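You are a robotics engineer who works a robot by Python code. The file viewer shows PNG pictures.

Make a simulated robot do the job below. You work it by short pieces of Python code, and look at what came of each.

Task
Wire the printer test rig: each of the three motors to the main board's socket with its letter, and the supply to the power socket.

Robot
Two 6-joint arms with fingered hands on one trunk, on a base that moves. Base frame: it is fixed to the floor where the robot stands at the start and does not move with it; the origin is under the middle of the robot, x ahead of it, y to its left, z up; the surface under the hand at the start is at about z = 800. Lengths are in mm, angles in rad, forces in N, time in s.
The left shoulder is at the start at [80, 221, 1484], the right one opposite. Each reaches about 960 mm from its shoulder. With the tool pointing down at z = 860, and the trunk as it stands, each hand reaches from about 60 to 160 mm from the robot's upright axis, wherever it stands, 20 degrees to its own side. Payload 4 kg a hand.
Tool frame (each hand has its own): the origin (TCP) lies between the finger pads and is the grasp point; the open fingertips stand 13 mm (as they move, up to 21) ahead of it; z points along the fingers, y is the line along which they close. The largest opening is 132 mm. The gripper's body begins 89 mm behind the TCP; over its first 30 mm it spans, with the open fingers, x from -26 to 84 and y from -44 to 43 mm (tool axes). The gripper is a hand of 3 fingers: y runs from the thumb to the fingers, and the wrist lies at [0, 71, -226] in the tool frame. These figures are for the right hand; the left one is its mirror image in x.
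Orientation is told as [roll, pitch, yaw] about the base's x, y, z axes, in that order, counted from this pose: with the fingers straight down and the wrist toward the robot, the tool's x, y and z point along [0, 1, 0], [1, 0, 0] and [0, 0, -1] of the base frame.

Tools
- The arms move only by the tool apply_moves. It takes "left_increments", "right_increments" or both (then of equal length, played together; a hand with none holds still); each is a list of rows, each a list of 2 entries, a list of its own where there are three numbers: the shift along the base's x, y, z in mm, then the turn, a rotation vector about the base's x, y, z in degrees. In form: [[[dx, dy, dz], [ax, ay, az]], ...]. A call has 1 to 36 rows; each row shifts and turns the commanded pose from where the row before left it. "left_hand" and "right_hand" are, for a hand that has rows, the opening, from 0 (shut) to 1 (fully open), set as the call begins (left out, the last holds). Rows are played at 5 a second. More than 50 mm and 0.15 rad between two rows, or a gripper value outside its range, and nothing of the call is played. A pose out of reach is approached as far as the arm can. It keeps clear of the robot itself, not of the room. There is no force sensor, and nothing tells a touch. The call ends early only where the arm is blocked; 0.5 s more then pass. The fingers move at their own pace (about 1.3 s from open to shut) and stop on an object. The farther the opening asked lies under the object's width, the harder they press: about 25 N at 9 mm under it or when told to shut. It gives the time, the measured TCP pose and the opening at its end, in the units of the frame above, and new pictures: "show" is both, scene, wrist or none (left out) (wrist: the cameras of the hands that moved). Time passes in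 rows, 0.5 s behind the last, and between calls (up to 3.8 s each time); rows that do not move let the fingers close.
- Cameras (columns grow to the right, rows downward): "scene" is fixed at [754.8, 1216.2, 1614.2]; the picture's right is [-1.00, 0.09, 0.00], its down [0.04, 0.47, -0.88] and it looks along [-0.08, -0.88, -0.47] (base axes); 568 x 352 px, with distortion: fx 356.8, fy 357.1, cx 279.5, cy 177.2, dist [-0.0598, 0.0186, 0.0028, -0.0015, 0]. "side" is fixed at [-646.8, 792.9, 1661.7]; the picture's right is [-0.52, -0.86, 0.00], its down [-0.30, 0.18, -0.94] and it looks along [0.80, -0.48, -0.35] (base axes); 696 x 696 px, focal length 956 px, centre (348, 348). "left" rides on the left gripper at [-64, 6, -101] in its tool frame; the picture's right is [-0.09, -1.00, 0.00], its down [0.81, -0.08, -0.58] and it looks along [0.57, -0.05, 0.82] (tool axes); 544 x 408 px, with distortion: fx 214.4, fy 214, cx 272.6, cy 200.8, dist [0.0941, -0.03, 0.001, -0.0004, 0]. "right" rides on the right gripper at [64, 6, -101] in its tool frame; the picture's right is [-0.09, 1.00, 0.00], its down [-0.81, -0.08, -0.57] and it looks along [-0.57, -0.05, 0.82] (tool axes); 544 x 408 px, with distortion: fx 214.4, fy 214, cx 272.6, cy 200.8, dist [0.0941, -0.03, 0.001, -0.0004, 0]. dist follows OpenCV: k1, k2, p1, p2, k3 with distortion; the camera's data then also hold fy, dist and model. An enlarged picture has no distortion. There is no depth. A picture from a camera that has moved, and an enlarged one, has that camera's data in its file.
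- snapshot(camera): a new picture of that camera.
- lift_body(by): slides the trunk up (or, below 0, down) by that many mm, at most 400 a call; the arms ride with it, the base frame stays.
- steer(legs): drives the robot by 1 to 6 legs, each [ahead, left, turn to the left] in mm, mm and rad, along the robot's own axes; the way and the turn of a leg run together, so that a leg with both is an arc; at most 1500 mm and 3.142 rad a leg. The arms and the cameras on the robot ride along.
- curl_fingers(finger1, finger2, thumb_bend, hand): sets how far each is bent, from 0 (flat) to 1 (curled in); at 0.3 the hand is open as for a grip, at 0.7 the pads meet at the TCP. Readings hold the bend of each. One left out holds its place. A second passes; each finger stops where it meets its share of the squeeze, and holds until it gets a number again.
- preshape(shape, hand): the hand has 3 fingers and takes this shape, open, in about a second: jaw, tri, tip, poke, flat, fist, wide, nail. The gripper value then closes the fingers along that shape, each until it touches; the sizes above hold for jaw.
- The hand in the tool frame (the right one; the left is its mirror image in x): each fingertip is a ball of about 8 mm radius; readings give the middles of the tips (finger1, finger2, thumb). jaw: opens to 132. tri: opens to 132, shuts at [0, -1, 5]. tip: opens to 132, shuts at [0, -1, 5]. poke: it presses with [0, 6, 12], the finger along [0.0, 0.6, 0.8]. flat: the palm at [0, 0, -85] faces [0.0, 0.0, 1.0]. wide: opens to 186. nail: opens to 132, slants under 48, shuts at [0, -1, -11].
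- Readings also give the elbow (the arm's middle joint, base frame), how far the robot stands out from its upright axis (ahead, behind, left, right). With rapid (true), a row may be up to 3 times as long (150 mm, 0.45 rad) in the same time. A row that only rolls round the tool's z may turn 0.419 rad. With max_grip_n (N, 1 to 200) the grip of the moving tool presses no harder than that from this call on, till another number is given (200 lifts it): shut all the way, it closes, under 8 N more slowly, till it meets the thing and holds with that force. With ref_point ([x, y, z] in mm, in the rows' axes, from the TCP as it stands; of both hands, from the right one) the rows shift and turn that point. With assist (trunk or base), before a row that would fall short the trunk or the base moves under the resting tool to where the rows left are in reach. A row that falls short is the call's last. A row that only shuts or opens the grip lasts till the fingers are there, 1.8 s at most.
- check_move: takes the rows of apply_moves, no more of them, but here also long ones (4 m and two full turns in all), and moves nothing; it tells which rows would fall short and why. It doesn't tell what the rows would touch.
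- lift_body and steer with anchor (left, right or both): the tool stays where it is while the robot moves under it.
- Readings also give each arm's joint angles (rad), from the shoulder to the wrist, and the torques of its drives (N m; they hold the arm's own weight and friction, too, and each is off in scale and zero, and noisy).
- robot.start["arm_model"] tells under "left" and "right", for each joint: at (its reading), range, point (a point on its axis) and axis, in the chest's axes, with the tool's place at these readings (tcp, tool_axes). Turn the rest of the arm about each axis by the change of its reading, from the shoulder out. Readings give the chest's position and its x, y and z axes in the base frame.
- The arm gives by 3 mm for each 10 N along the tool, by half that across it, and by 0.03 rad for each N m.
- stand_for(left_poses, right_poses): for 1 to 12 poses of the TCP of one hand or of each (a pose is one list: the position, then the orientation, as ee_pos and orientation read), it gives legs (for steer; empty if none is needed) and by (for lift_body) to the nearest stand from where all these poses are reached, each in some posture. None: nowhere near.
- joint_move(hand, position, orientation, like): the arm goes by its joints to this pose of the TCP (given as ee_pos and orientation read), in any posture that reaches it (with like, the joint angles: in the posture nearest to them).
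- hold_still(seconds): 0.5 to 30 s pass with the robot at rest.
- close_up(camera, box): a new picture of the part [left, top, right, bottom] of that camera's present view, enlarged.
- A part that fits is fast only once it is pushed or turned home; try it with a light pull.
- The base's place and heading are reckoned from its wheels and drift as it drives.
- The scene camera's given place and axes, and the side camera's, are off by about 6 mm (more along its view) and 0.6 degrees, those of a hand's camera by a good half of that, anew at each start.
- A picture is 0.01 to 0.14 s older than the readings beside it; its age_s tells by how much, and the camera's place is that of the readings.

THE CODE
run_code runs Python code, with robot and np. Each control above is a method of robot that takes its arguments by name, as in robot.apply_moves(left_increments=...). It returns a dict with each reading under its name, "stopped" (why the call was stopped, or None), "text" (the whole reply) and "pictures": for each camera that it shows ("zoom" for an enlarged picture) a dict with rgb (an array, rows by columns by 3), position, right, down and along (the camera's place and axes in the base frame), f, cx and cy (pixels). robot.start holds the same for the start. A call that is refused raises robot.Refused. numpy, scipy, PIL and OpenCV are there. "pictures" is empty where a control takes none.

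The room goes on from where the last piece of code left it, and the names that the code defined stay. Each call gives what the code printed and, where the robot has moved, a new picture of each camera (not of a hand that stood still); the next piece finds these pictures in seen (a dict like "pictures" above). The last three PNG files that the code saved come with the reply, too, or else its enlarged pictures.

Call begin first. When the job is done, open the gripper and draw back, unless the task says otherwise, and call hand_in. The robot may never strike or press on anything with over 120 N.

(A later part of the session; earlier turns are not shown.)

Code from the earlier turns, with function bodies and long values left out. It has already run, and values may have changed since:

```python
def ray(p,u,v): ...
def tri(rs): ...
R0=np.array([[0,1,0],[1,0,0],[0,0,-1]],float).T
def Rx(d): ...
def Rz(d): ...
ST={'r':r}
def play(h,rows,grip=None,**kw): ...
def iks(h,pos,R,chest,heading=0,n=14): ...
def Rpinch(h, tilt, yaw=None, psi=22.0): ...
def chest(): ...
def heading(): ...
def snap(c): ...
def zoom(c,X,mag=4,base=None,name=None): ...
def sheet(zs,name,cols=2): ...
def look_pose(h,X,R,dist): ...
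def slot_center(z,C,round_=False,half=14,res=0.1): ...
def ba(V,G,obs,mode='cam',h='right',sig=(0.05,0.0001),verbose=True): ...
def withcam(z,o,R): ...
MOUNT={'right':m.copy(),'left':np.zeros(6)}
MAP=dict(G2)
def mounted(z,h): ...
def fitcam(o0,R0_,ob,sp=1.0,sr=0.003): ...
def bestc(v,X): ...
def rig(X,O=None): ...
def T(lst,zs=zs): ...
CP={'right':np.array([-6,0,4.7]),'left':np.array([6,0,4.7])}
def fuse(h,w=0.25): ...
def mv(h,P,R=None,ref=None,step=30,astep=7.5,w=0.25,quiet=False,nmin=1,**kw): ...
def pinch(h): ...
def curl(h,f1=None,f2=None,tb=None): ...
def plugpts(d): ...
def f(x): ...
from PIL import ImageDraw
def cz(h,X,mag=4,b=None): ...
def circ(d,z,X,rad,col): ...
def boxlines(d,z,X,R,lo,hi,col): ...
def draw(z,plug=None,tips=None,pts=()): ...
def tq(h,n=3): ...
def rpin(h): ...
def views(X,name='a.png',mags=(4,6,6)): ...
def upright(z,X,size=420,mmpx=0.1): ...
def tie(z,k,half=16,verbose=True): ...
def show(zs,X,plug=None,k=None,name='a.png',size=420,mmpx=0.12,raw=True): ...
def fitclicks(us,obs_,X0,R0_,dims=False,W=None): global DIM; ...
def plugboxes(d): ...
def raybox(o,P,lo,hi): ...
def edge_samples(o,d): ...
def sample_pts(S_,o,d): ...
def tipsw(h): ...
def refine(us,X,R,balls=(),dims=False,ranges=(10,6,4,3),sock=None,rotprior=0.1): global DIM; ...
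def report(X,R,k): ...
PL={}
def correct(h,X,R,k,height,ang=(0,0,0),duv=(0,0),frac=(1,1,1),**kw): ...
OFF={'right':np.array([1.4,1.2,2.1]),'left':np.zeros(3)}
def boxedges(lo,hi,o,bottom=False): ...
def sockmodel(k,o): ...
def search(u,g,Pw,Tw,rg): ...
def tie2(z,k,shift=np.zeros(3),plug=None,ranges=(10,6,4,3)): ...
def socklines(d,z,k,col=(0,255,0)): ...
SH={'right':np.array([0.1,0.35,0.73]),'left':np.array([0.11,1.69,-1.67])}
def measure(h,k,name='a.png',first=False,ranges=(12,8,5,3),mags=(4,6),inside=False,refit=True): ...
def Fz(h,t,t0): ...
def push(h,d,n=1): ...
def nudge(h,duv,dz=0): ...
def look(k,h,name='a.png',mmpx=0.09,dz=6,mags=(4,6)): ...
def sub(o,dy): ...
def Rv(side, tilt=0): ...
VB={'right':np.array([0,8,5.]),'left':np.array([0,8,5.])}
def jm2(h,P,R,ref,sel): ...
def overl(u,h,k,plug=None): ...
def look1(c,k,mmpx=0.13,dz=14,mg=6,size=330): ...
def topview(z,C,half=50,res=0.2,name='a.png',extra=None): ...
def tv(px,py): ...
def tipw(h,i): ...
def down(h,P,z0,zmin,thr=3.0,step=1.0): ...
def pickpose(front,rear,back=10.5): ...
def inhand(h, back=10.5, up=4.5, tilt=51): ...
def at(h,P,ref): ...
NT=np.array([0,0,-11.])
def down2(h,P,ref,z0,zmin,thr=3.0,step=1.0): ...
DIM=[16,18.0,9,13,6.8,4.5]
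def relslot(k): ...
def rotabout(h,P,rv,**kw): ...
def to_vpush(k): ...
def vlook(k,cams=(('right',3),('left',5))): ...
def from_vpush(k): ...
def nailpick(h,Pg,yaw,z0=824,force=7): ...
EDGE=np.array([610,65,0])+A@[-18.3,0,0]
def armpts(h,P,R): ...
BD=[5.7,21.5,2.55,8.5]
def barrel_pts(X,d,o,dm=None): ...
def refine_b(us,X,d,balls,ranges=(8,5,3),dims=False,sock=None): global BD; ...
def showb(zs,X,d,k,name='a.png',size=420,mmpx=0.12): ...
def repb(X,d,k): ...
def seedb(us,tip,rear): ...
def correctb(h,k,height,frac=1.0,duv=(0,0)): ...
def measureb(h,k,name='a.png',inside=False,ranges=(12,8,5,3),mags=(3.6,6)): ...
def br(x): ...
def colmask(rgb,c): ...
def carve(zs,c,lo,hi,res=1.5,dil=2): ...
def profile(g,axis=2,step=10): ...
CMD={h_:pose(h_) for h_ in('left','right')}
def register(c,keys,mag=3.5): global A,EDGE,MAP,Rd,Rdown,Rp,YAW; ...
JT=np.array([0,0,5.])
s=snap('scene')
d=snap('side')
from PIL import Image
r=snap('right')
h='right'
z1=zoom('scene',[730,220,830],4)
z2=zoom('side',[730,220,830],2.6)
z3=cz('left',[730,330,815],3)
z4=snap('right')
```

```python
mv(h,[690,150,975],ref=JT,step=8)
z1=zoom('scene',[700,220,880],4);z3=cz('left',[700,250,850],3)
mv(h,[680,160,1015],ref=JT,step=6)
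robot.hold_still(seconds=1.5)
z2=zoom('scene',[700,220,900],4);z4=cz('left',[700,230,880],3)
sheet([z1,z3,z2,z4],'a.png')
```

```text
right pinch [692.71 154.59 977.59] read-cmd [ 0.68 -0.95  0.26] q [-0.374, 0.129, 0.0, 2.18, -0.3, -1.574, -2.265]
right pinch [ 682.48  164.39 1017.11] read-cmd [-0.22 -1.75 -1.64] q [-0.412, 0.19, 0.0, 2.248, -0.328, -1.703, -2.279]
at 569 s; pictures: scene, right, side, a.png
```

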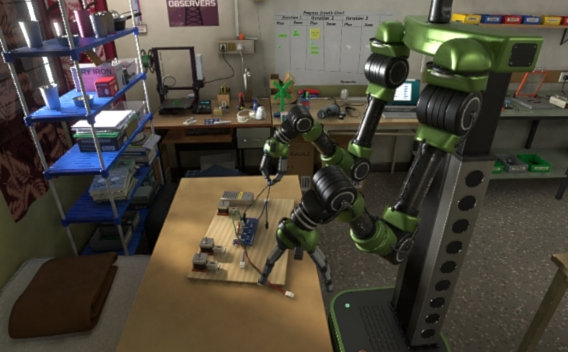

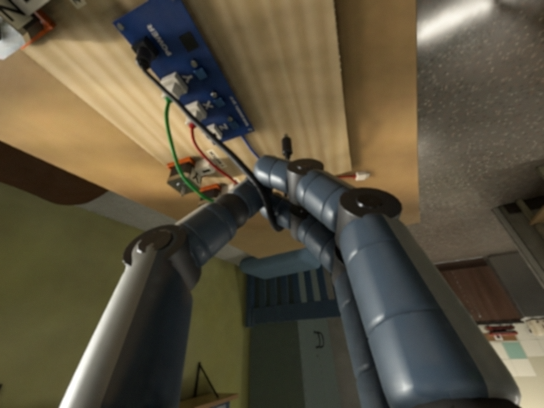

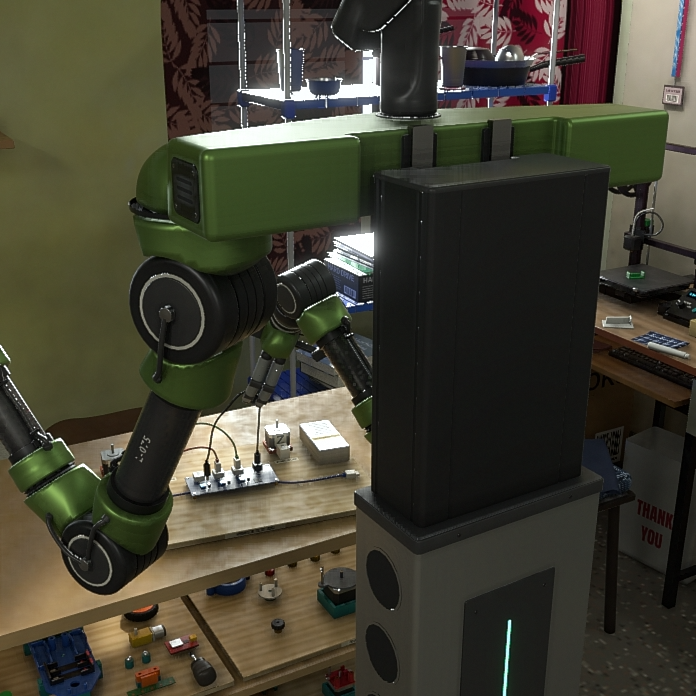

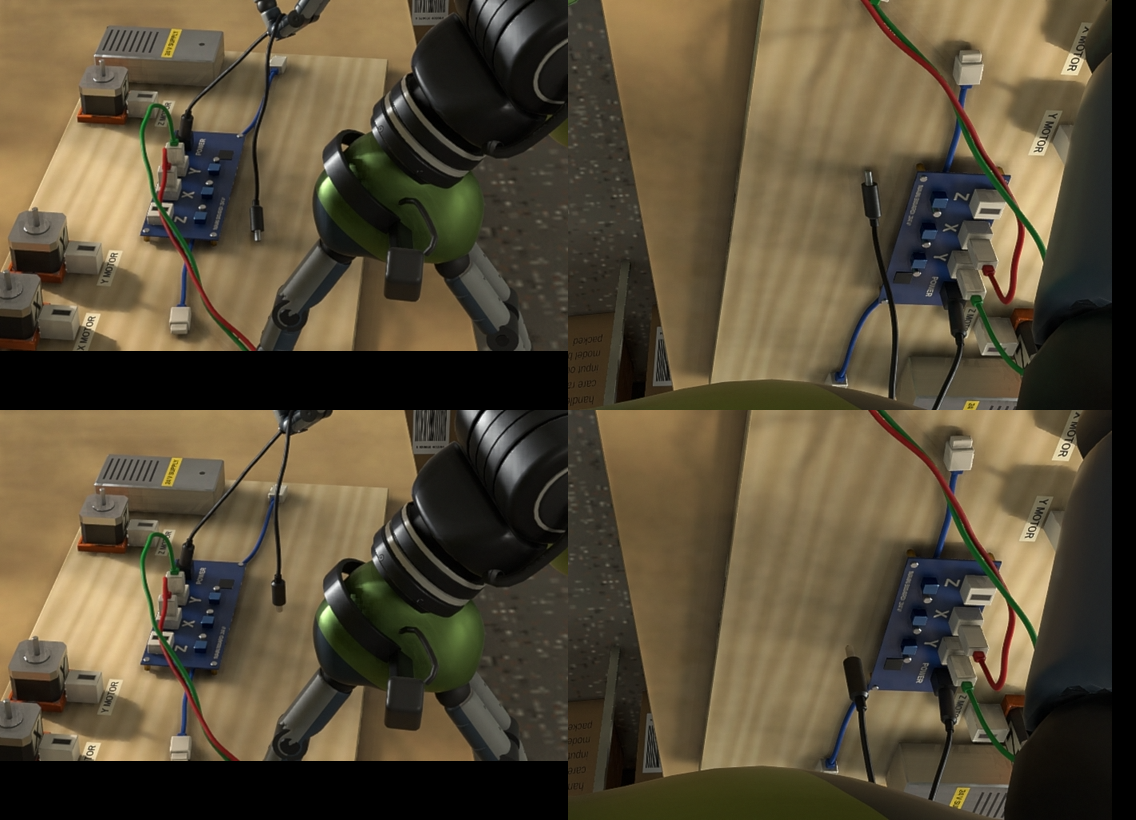

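```python
robot.hold_still(seconds=4)
C=np.array([690,235,885.])
ims=[]
for i in range(2):
    zs=[zoom('side',C,6),cz('left',C,6),cz('right',C,4)]
    us=[upright(z,C,400,0.3) for z in zs];ims+=us
    robot.hold_still(seconds=0.7)
sheet(ims,'a.png',3)
```

```text
at 575 s; pictures: scene, side, a.png
```

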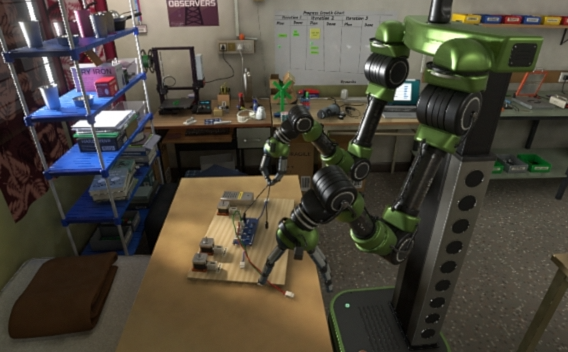

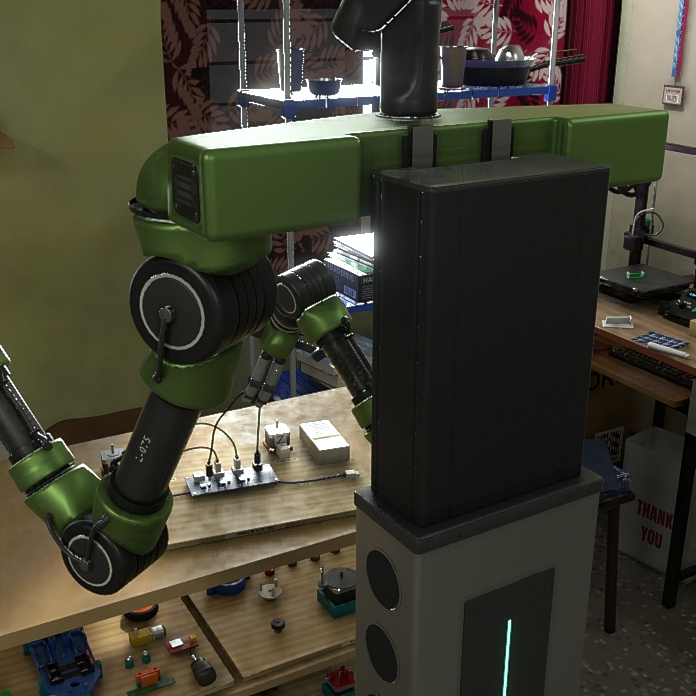

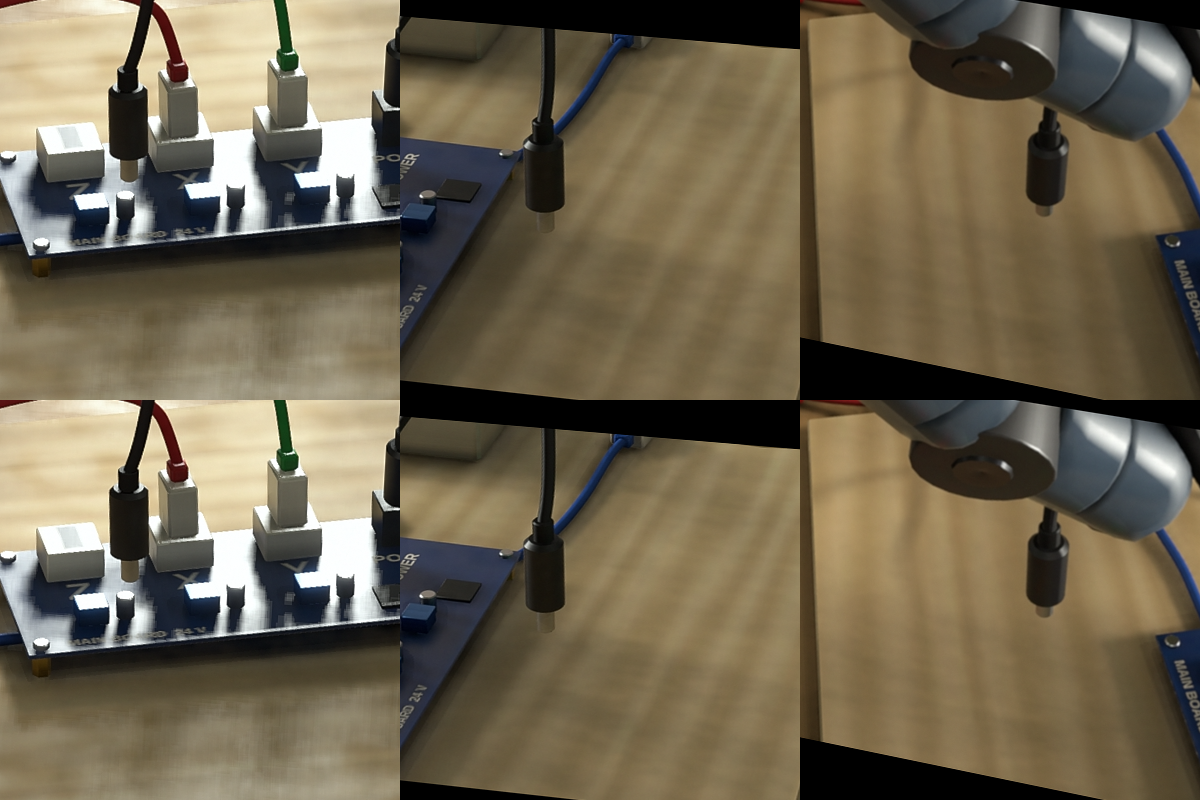

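```python
print(CP,MOUNT.keys(),BD,DIM,SH)
Xh,e=tri([ray(us[0],128,122),ray(us[1],144,174),ray(us[2],247,170)]);print(Xh,e)
print(tri([ray(us[1],144,174),ray(us[2],247,170)]))
for yaw in (25,40,55,70):
    Rl=Rpinch('left',-30,yaw,26)
    for P in (Xh,MAP['sup']+[0,0,13],[690,100,930]):
        s=iks('left',np.array(P)-Rl@CP['left'],Rl,chest(),heading());print(yaw,np.round(P),[np.round(x,2) for x in s])
print(ST['r']['left_joint angles'],ST['r']['right_elbow'],ST['r']['left_elbow'])
sheet([zoom('side',MAP['sup'],6),zoom('scene',MAP['sup'],6)],'a.png')
```

```text
{'right': array([-6. ,  0. ,  4.7]), 'left': array([6. , 0. , 4.7])} dict_keys(['right', 'left']) [np.float64(5.755027274985729), np.float64(20.97615749768947), np.float64(2.7498010436780045), np.float64(8.973220568748923)] [16, 18.0, 9, 13, 6.8, 4.5] {'right': array([-0.35,  0.35,  0.33]), 'left': array([ 0.01, -0.23,  0.21])}
[708.64 242.04 896.64] [10.05, 2.71, 8.76]
(array([705.8 , 234.71, 892.8 ]), [0.84, 0.84])
25 [709. 242. 897.] [array([-0.18, -0.04,  2.02,  0.21, -0.97, -2.81])]
25 [767. -45. 858.] [array([-0.71,  0.43,  1.28, -0.41, -0.75, -2.1 ]), array([-0.71,  0.43,  1.28,  2.74,  0.75,  1.04])]
25 [690 100 930] [array([-0.56,  0.08,  1.98, -0.17, -1.05, -2.41])]
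40 [709. 242. 897.] [array([-0.29, -0.08,  2.06, -0.17, -0.97, -2.4 ])]
40 [767. -45. 858.] [array([-0.79,  0.45,  1.25, -0.71, -0.93, -1.72]), array([-0.79,  0.45,  1.25,  2.43,  0.93,  1.43])]
40 [690 100 930] [array([-0.67,  0.08,  1.98, -0.5 , -1.16, -2.07]), array([-0.67,  0.08,  1.98,  2.64,  1.16,  1.08])]
55 [709. 242. 897.] [array([-0.41, -0.08,  2.06, -0.53, -1.09, -2.01]), array([-0.41, -0.08,  2.06,  2.62,  1.09,  1.13])]
55 [767. -45. 858.] [array([-0.85,  0.51,  1.15, -0.9 , -1.14, -1.43]), array([-0.85,  0.51,  1.15,  2.24,  1.14,  1.72])]
55 [690 100 930] [array([-0.76,  0.12,  1.94, -0.75, -1.34, -1.79]), array([-0.76,  0.12,  1.94,  2.39,  1.34,  1.35])]
70 [709. 242. 897.] [array([-0.53, -0.04,  2.01, -0.78, -1.3 , -1.72]), array([-0.53, -0.04,  2.01,  2.36,  1.3 ,  1.42])]
70 [767. -45. 858.] [array([-0.9 ,  0.61,  0.98, -1.  , -1.36, -1.17]), array([-0.9 ,  0.61,  0.98,  2.14,  1.36,  1.97])]
70 [690 100 930] [array([-0.84,  0.18,  1.85, -0.93, -1.56, -1.58]), array([-0.84,  0.18,  1.85,  2.21,  1.56,  1.57])]
[0.559, 0.326, 0.0, 2.164, 0.365, -1.833, 2.543] [343.7, 16.5, 991.4] [382.5, 498.0, 1009.3]
at 575 s; pictures: a.png
```

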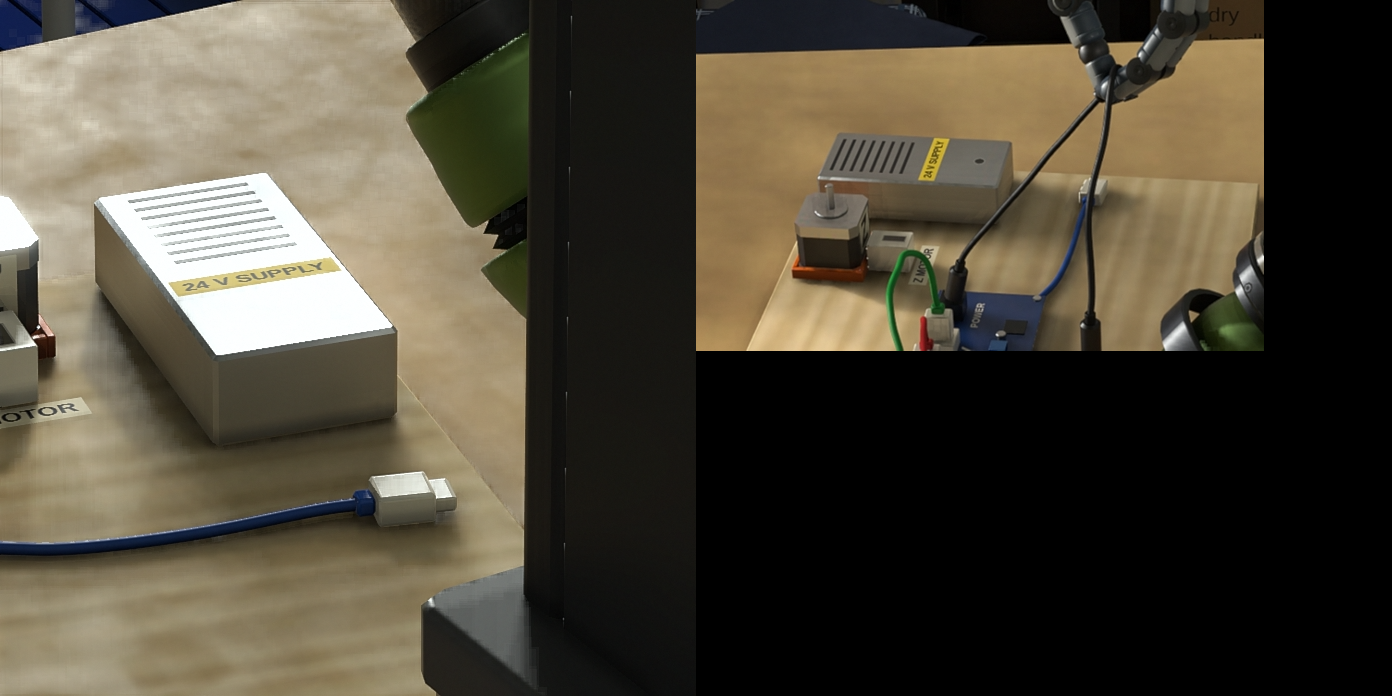

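```python
Xh=np.array([705.8,234.7,892.8])
Rl=Rpinch('left',-30,40,26)
jm2('left',[640,560,1060],Rz(25)@Rl,CP['left'],lambda x:x[4]<0)
curl('left',0.5,0.58,0.58)
mv('left',Xh+np.array([-70,130,60]),Rl,step=30)
mv('left',Xh+Rz(40)@[0,45,10],Rl,step=15)
robot.hold_still(seconds=1)
zs=[cz('left',Xh,2.5),cz('right',Xh,3),zoom('scene',Xh,6)]
us=[upright(z,Xh,460,0.25) for z in zs]
def ov(u,h):
    im=Image.fromarray(u['rgb']);d=ImageDraw.Draw(im)
    for t in tipsw(h): circ(d,u,t+OFF[h],8,(255,255,0))
    return np.array(im)
sheet([ov(u,'left') for u in us],'a.png',3)
```

```text
left None [635.9, 565.3, 1061.4] [0.585, 0.04, 0.0, 2.503, 0.236, -1.536, -2.737]
left tips [[-12.1, 46.5, 6.6], [12.8, 31.3, 7.6], [0.3, -32.7, 4.8]] [0.47, 0.55, 0.57]
left pinch [635.8  364.54 952.82] read-cmd [-0.   -0.67  0.13] q [0.091, -0.262, 0.0, 2.407, 0.195, -1.145, -2.782]
left pinch [676.77 269.18 902.91] read-cmd [-0.38  0.06  0.43] q [-0.241, -0.185, 0.0, 2.182, -0.115, -0.979, -2.464]
at 589 s; pictures: scene, left, side, a.png
```

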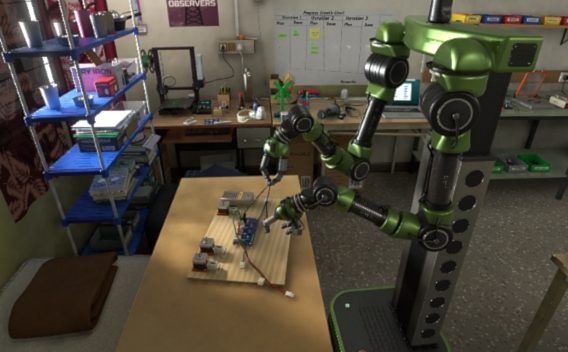

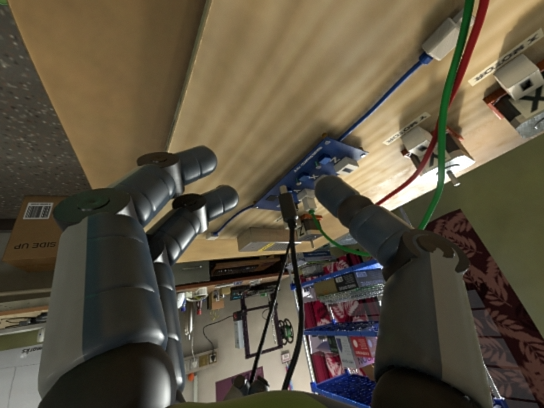

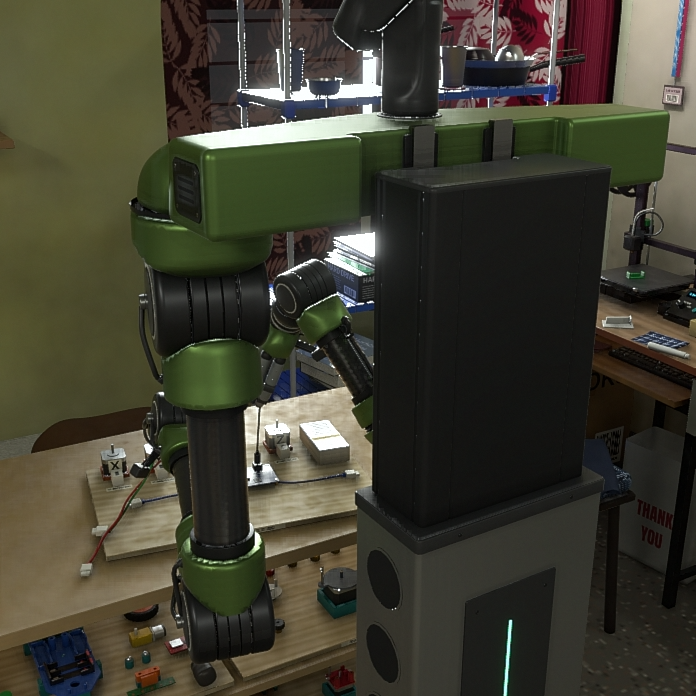

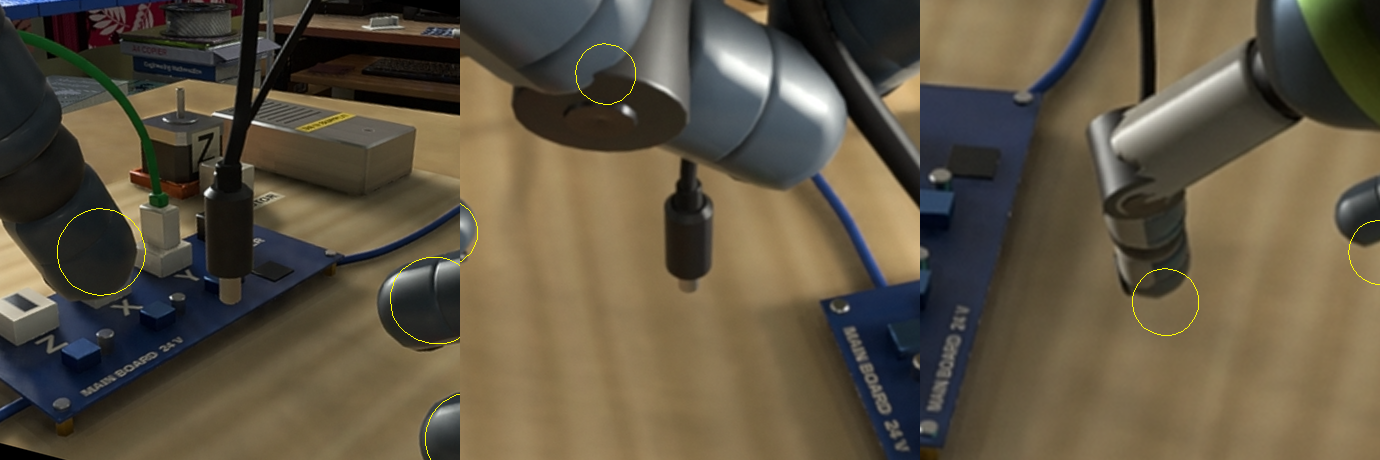

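```python
Xc,e=tri([ray(us[0],231,232),ray(us[1],229,240)]);print(Xc,e)
X,d=refine_b([upright(z,Xc,500,0.11) for z in zs[:2]],Xc-[0,0,10.5],np.array([0,0,-1.]),[],(14,9,6,4));print(X,d)
Pb=X-d*13
curl('left',0.55,0.625,0.635)
mv('left',Pb+Rz(40)@[0,15,0],Rl,step=8,quiet=True)
mv('left',Pb,Rl,step=4)
robot.hold_still(seconds=1)
zs=[cz('left',Pb,3),cz('right',Pb,4)]
us=[upright(z,Pb,500,0.14) for z in zs]
sheet([ov(u,'left') for u in us],'a.png',2)
```

```text
[705.5  233.3  891.22] [0.71, 0.71]
[705.54 234.92 880.07] [-0.   -0.01 -1.  ]
left tips [[-11.7, 33.7, 4.9], [11.5, 20.8, 5.0], [-0.3, -21.8, 3.9]] [0.55, 0.62, 0.63]
left pinch [705.65 235.24 893.19] read-cmd [0.2  0.92 0.45] q [-0.323, -0.094, 0.0, 2.065, -0.209, -0.967, -2.361]
at 593 s; pictures: scene, left, side, a.png
```

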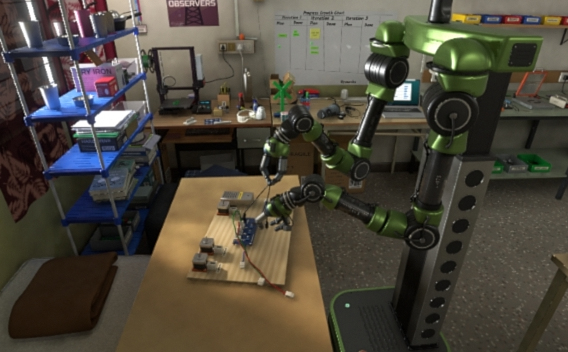

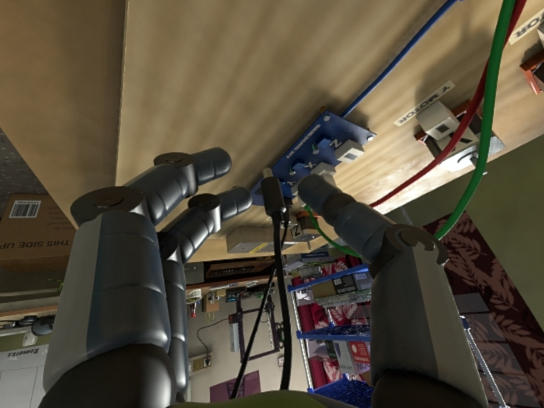

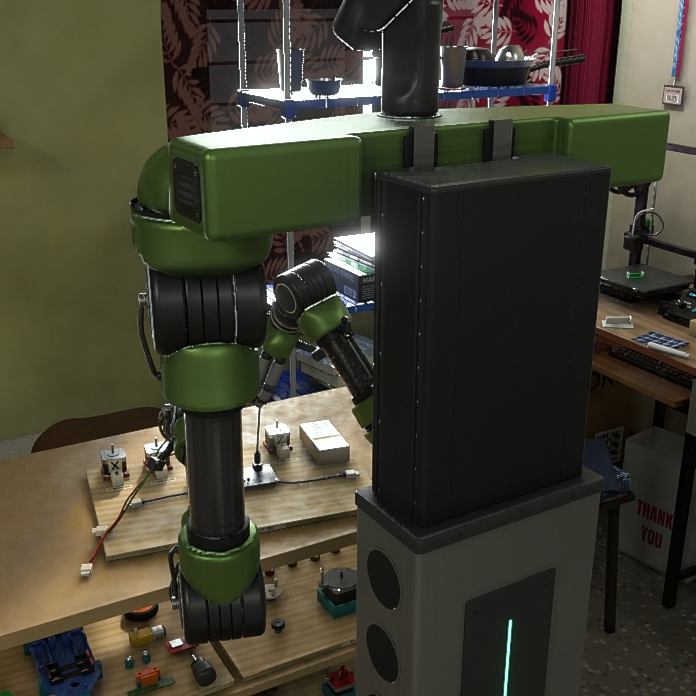

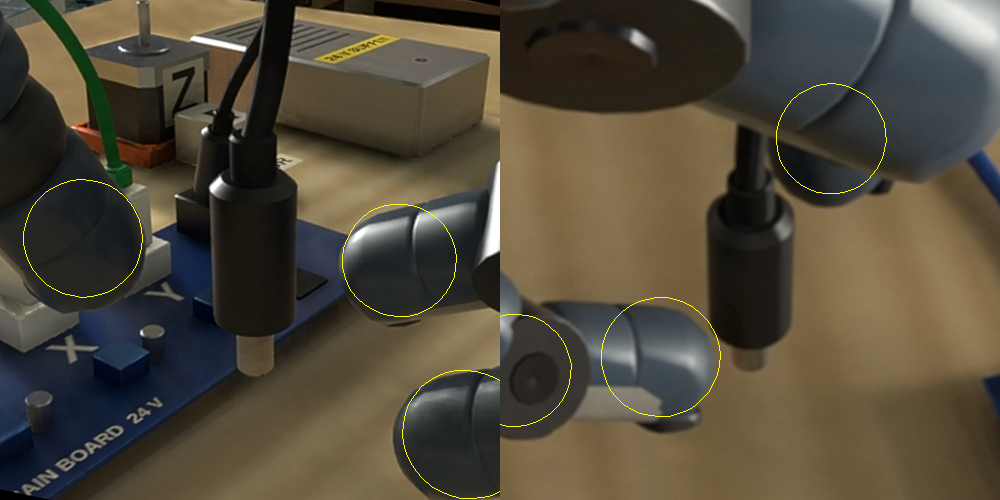

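```python
curl('left',None,0.655,0.667)
zs=[cz('left',Pb,3),cz('right',Pb,4)];i1=[ov(upright(z,Pb,440,0.14),'left') for z in zs]
curl('left',None,0.735,0.735)
zs=[cz('left',Pb,3),cz('right',Pb,4)];i2=[ov(upright(z,Pb,440,0.14),'left') for z in zs]
sheet(i1+i2,'a.png',2)
```

```text
left tips [[-11.7, 33.7, 4.9], [11.6, 16.1, 5.7], [0.1, -15.2, 3.4]] [0.55, 0.65, 0.66]
left tips [[-11.7, 33.7, 4.9], [11.2, 10.6, 4.7], [-0.2, -7.8, 4.5]] [0.55, 0.68, 0.7]
at 595 s; pictures: scene, left, side, a.png
```

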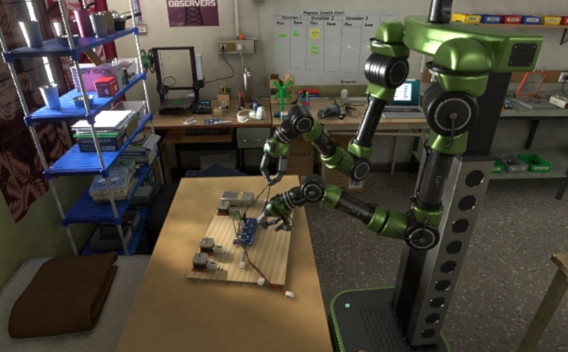

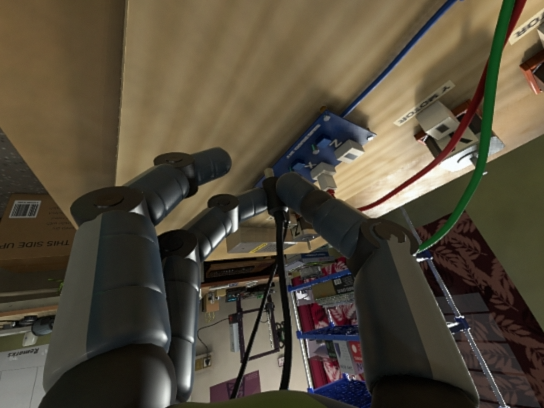

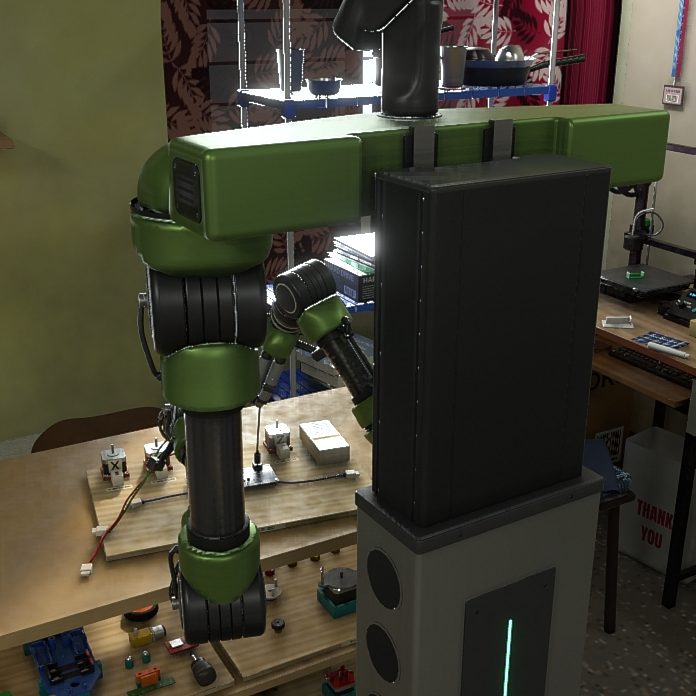

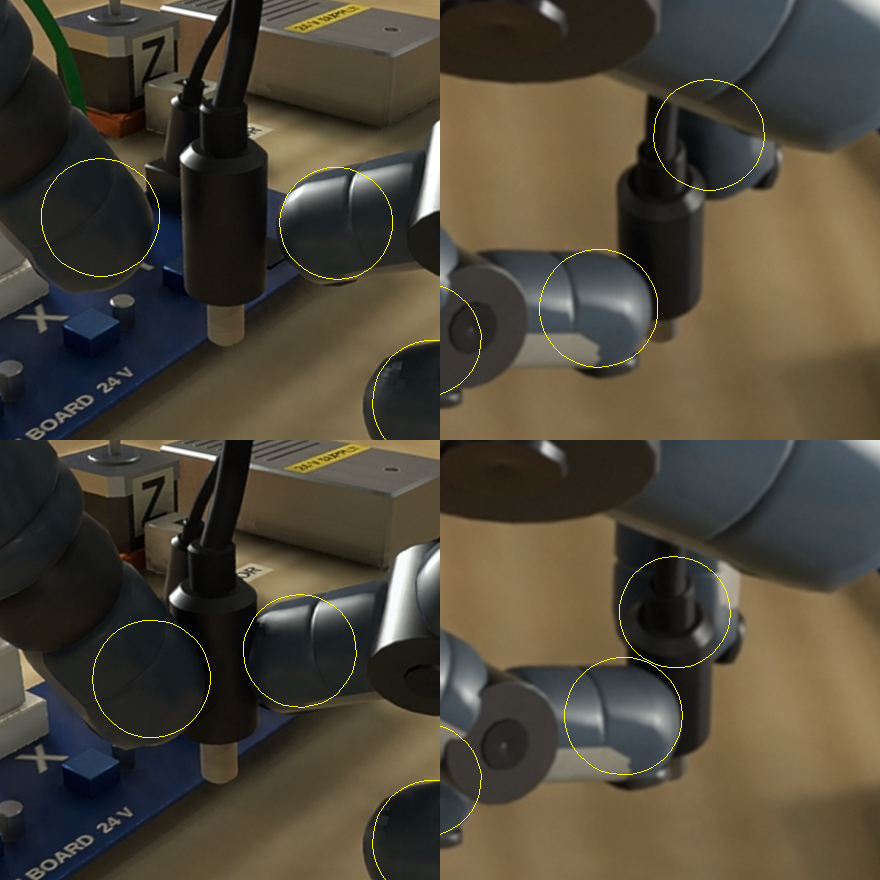

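```python
PL['X'],PL['d']=X.copy(),d.copy()
mv('right',[672,135,1000],ref=JT,step=8,quiet=True)
play('right',[[[0,0,0],[0,0,0]]]*3,grip=0.45,max_grip_n=200)
mv('right',[665,70,1060],ref=JT,step=15,quiet=True)
mv('right',[665,-80,1090],ref=JT,step=30)
for a in (-20,-10,0,10,20,35):
  for t in (15,):
    Rq=Rz(a)@Rx(t)@Rz(180)@R0;p=look_pose('right',MAP['sup']+[0,0,10],Rq,270)
    print(a,t,p.round(),[np.round(x,2).tolist() for x in iks('right',p,Rq,chest(),heading())])
zs=[cz('left',Pb,3),cz('right',Pb,2),zoom('scene',[720,150,880],4)]
sheet([ov(upright(zs[0],Pb,408,0.14),'left'),zs[1],zs[2]],'a.png',3)
```

```text
right pinch [ 667.68  -75.34 1092.54] read-cmd [ 0.57 -0.65  0.06] q [0.293, 0.319, 0.0, 2.396, 0.176, -1.941, -2.684]
-20 15 [ 719. -154.  945.] []
-10 15 [ 739. -161.  945.] [[0.39, 0.29, 1.86, -2.8, 1.49, -0.04]]
0 15 [ 759. -164.  945.] [[0.4, 0.38, 1.74, -2.69, 1.52, -0.19], [0.4, 0.38, 1.74, 0.45, -1.52, 2.95]]
10 15 [ 780. -164.  945.] [[0.39, 0.46, 1.61, -2.6, 1.54, -0.35], [0.39, 0.46, 1.61, 0.54, -1.54, 2.79]]
20 15 [ 801. -160.  945.] [[0.38, 0.54, 1.46, -2.53, 1.57, -0.5], [0.38, 0.54, 1.46, 0.61, -1.57, 2.64]]
35 15 [ 829. -147.  945.] [[0.34, 0.67, 1.24, -2.45, 1.62, -0.72], [0.34, 0.67, 1.24, 0.69, -1.62, 2.42]]
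at 602 s; pictures: scene, right, side, a.png
```

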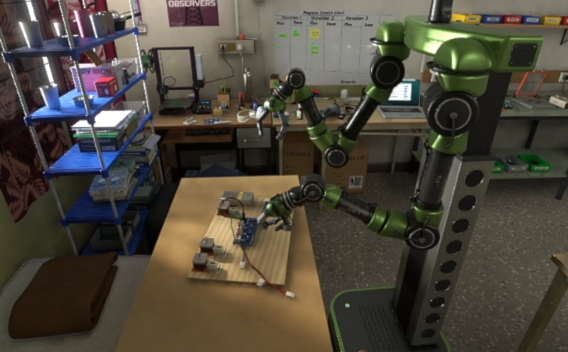

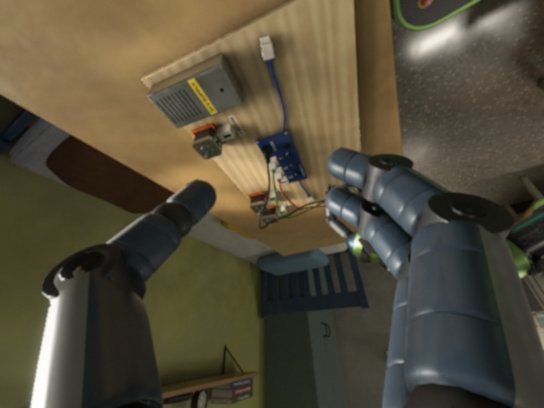

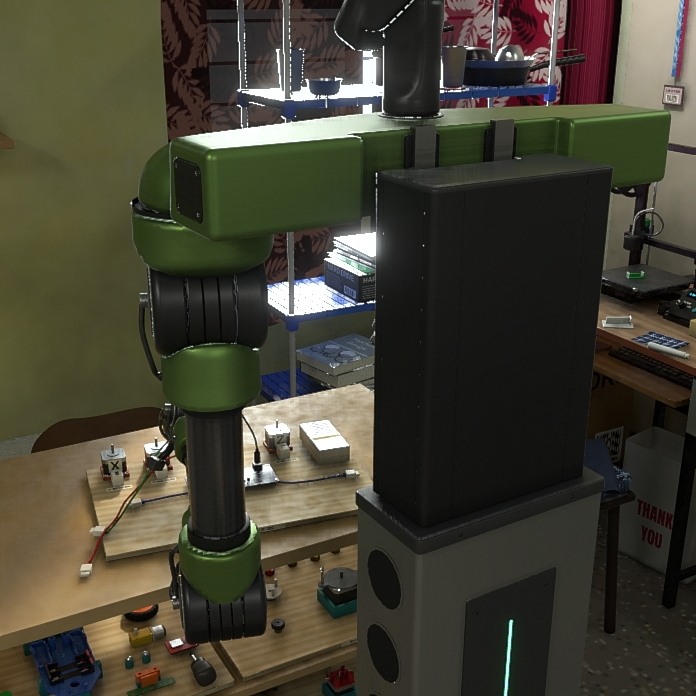

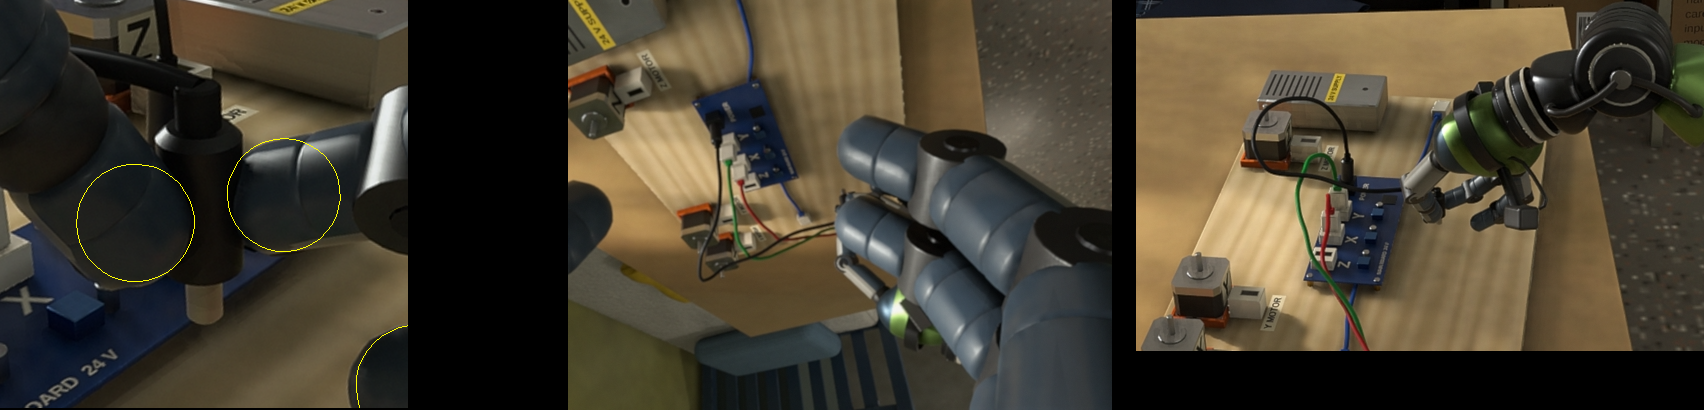

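```python
Rq=Rz(12)@Rx(18)@Rz(180)@R0;pq=look_pose('right',MAP['sup']+[0,0,10],Rq,290)
mv('right',[720,-230,1090],ref=[0,0,0],step=30,quiet=True)
jm2('right',[760,-260,1070],Rq,np.zeros(3),lambda x:x[4]<0)
mv('right',pq+[0,-10,50],Rq,ref=[0,0,0],step=20,quiet=True)
z1=cz('right',MAP['sup'],5);X1,s1=slot_center(z1,MAP['sup'],True,half=20)
mv('right',pq,Rq,ref=[0,0,0],step=20)
z2=cz('right',MAP['sup'],5);X2,s2=slot_center(z2,MAP['sup'],True,half=20)
print(X1,s1,X2,s2,MAP['sup'])
sheet([topview(z1,MAP['sup'],25,0.1,None),topview(z2,MAP['sup'],25,0.1,None)],'a.png')
```

```text
right None [760.0, -260.4, 1071.0] [0.597, 0.705, 0.0, 1.574, 0.709, -1.843, 2.8]
right pinch [ 785.98 -176.5   947.91] read-cmd [-0.35 -0.26 -1.36] q [0.452, 0.518, 0.0, 1.517, 0.625, -1.573, 2.742]
[768.21 -42.66 844.73] 0.7422184348106384 [766.62 -41.94 844.73] 0.7398580312728882 [767.28 -44.56 844.73]
at 613 s; pictures: scene, right, side, a.png
```

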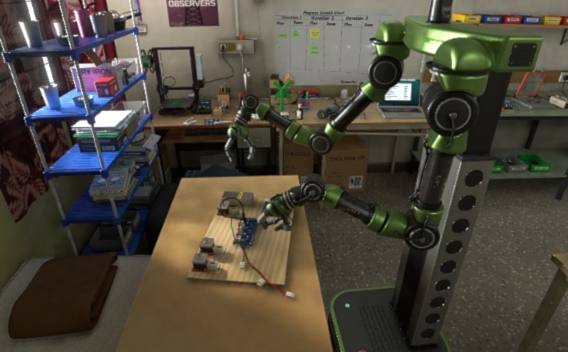

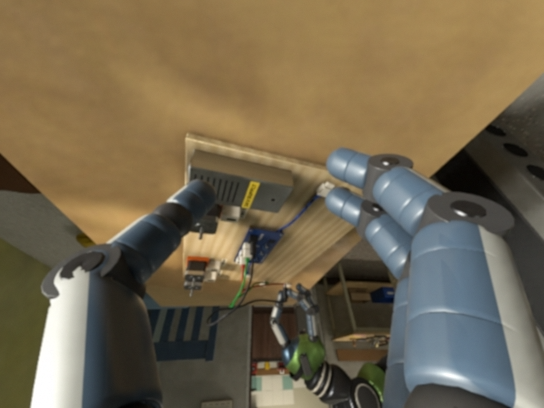

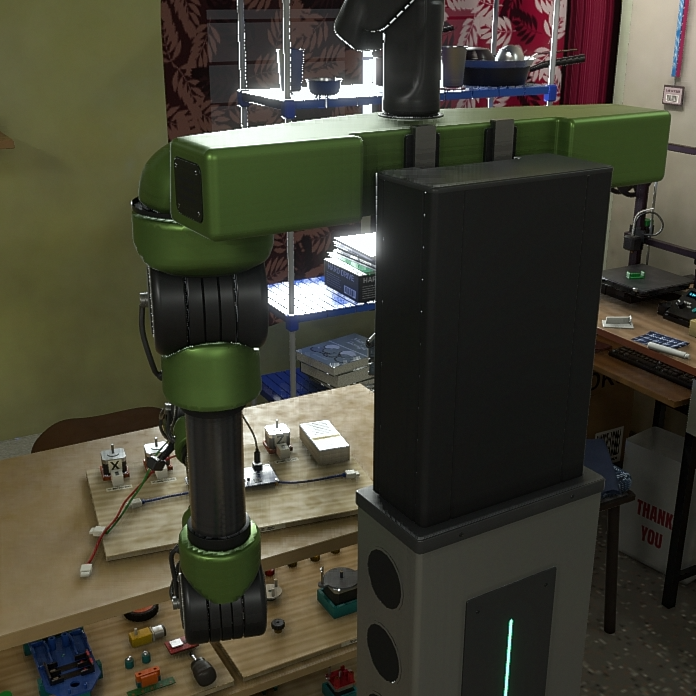

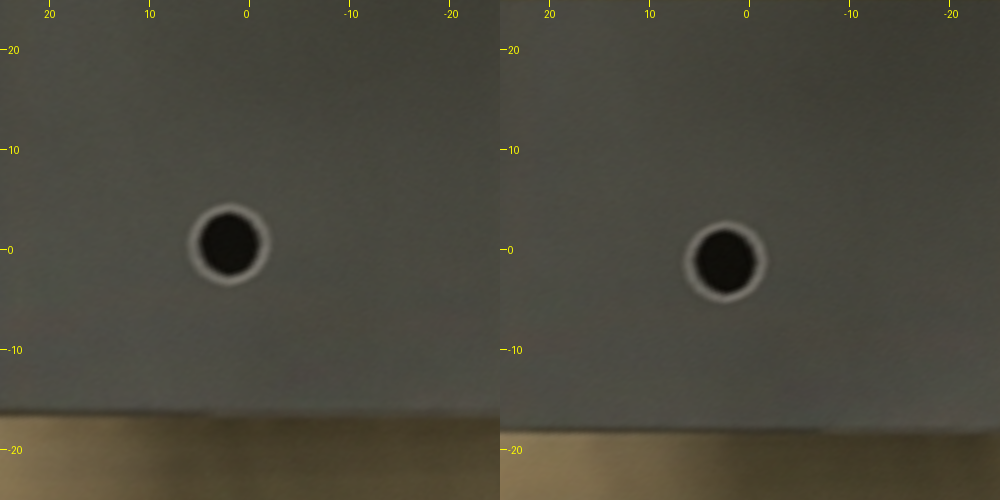

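```python
h='left'
rel=(CMD[h][1].T@(PL['X']-CMD[h][0]),CMD[h][1].T@PL['d'])
mv(h,[660,220,950],step=15,quiet=True)
mv(h,[600,140,970],step=20,quiet=True)
a1=zoom('scene',[720,60,880],4)
mv(h,[620,10,960],step=20,quiet=True)
mv(h,[690,-60,935],step=15,quiet=True)
a2=zoom('scene',[720,60,880],4)
mv(h,MAP['sup']+[0,0,50],step=10)
PL['X']=CMD[h][0]+CMD[h][1]@rel[0];PL['d']=CMD[h][1]@rel[1]
a3=zoom('scene',[720,60,880],4)
zs=[cz('left',MAP['sup']+[0,0,25],2.2),cz('right',MAP['sup']+[0,0,25],5)]
us=[upright(z,MAP['sup']+[0,0,25],500,0.16) for z in zs]
sheet([a1,a2,a3]+[ov(u,h) for u in us],'a.png',3)
print([slot_center(z,MAP['sup'],True,half=20) for z in zs])
```

```text
left pinch [767.36 -44.56 894.8 ] read-cmd [0.35 0.01 0.28] q [-0.792, 0.454, 0.0, 1.36, -0.672, -1.019, -1.798]
[(array([768.8 , -42.26, 844.73]), 0.7379710674285889), (array([766.52, -41.92, 844.73]), 0.7419508695602417)]
at 623 s; pictures: scene, left, side, a.png
```

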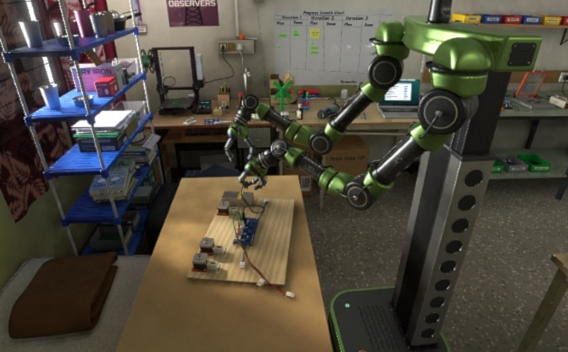

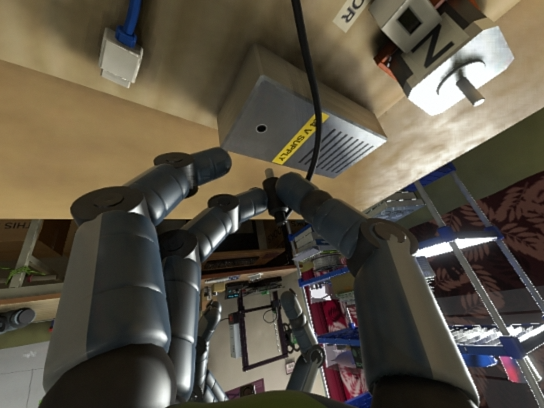

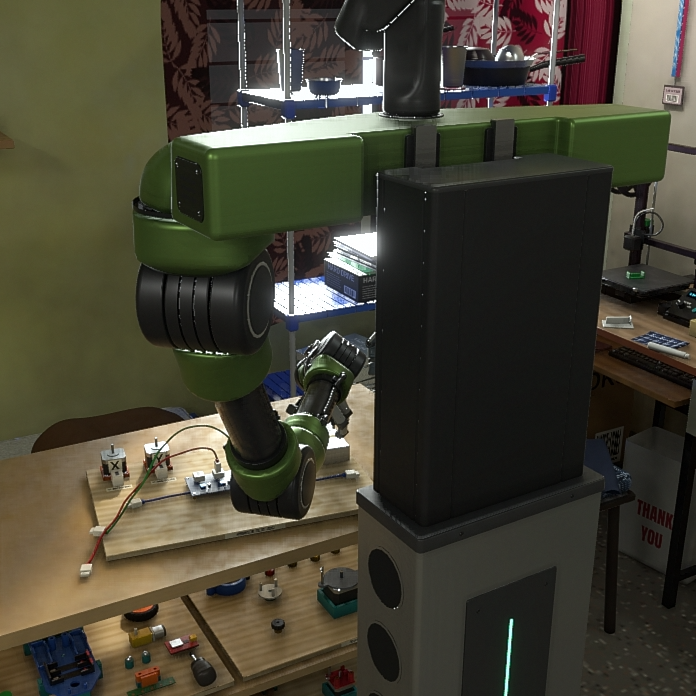

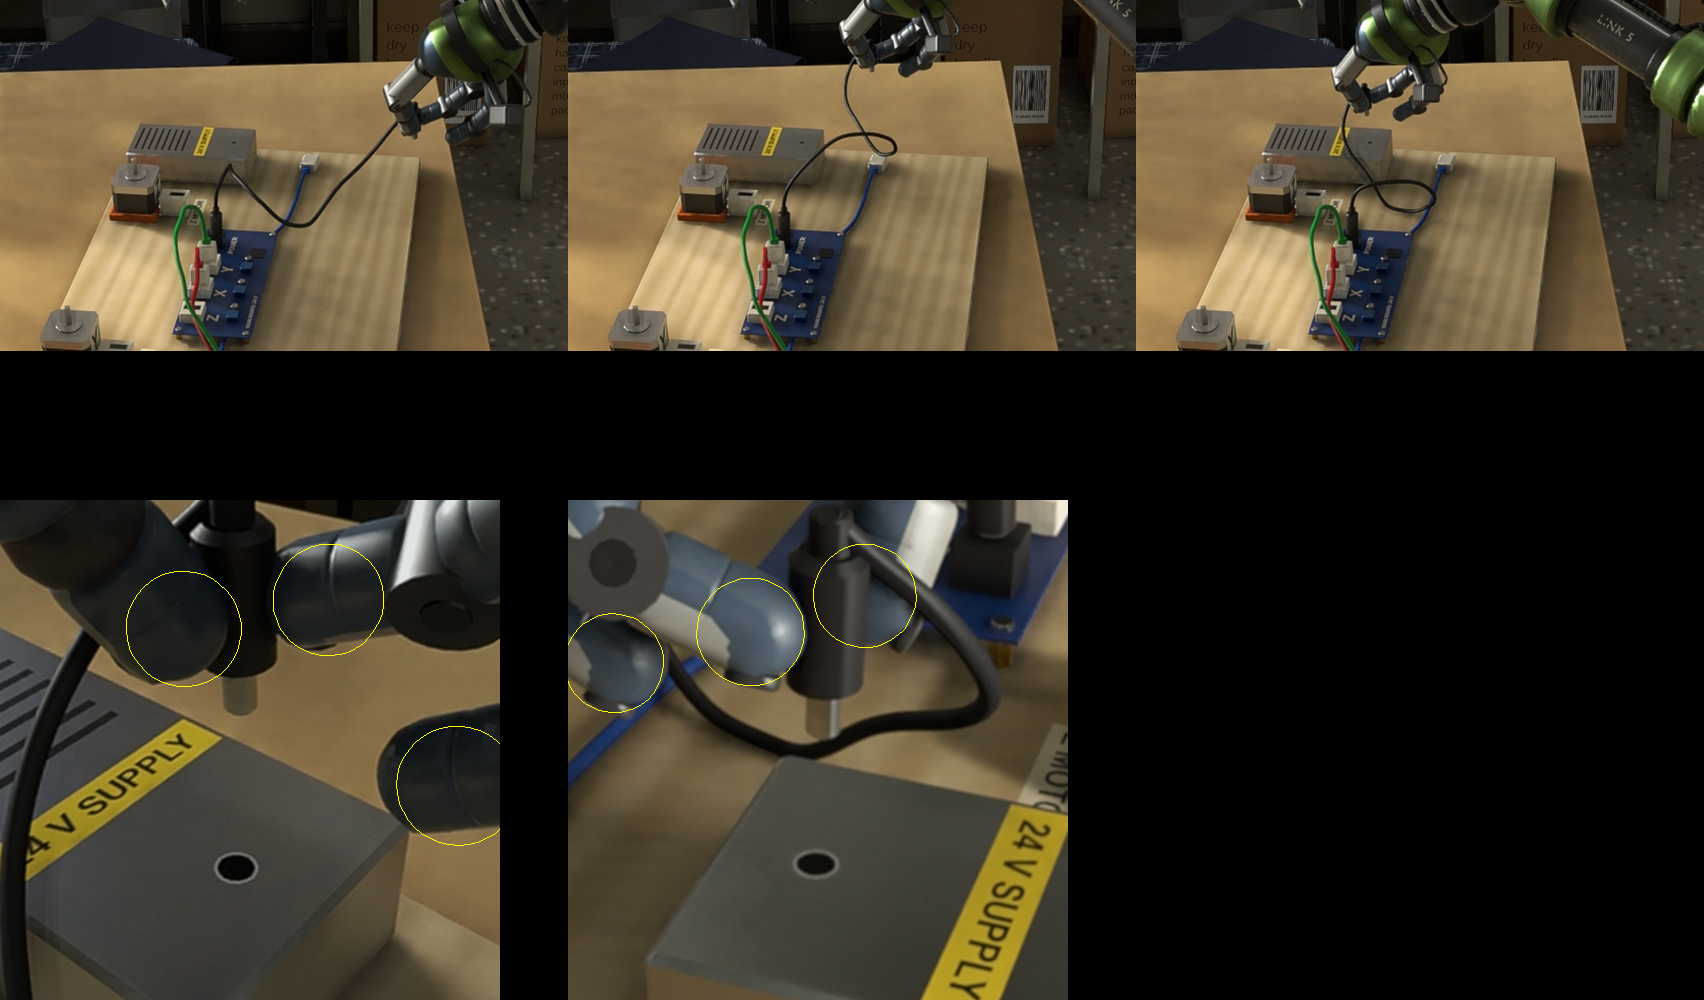

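```python
MAP['sup']=np.array([767.7,-42.2,845.2])
SH={'left':np.array([-1.0,0,0.3]),'right':np.array([1.0,0,0.3])}
X,d=refine_b([upright(z,PL['X'],500,0.11) for z in zs],PL['X'],PL['d'],[t for t in tipsw(h)[1:]],(16,12,8,5));PL['X'],PL['d']=X,d;repb(X,d,'sup')
correctb(h,'sup',6,frac=0.0)
measureb(h,'sup')
```

```text
pin tip rel [ 0.45 -1.44 27.57] lean of top toward u,v deg [1.68 3.43]
 tie2 sup shift [-1.64 -1.27  1.35] n 10 med 1.33
 tie2 sup shift [1.22 0.39 0.77] n 24 med 0.59
pin tip rel [ 0.44 -2.16  7.25] lean of top toward u,v deg [ 1.38 10.23]
at 625 s; pictures: scene, left, side, a.png
```

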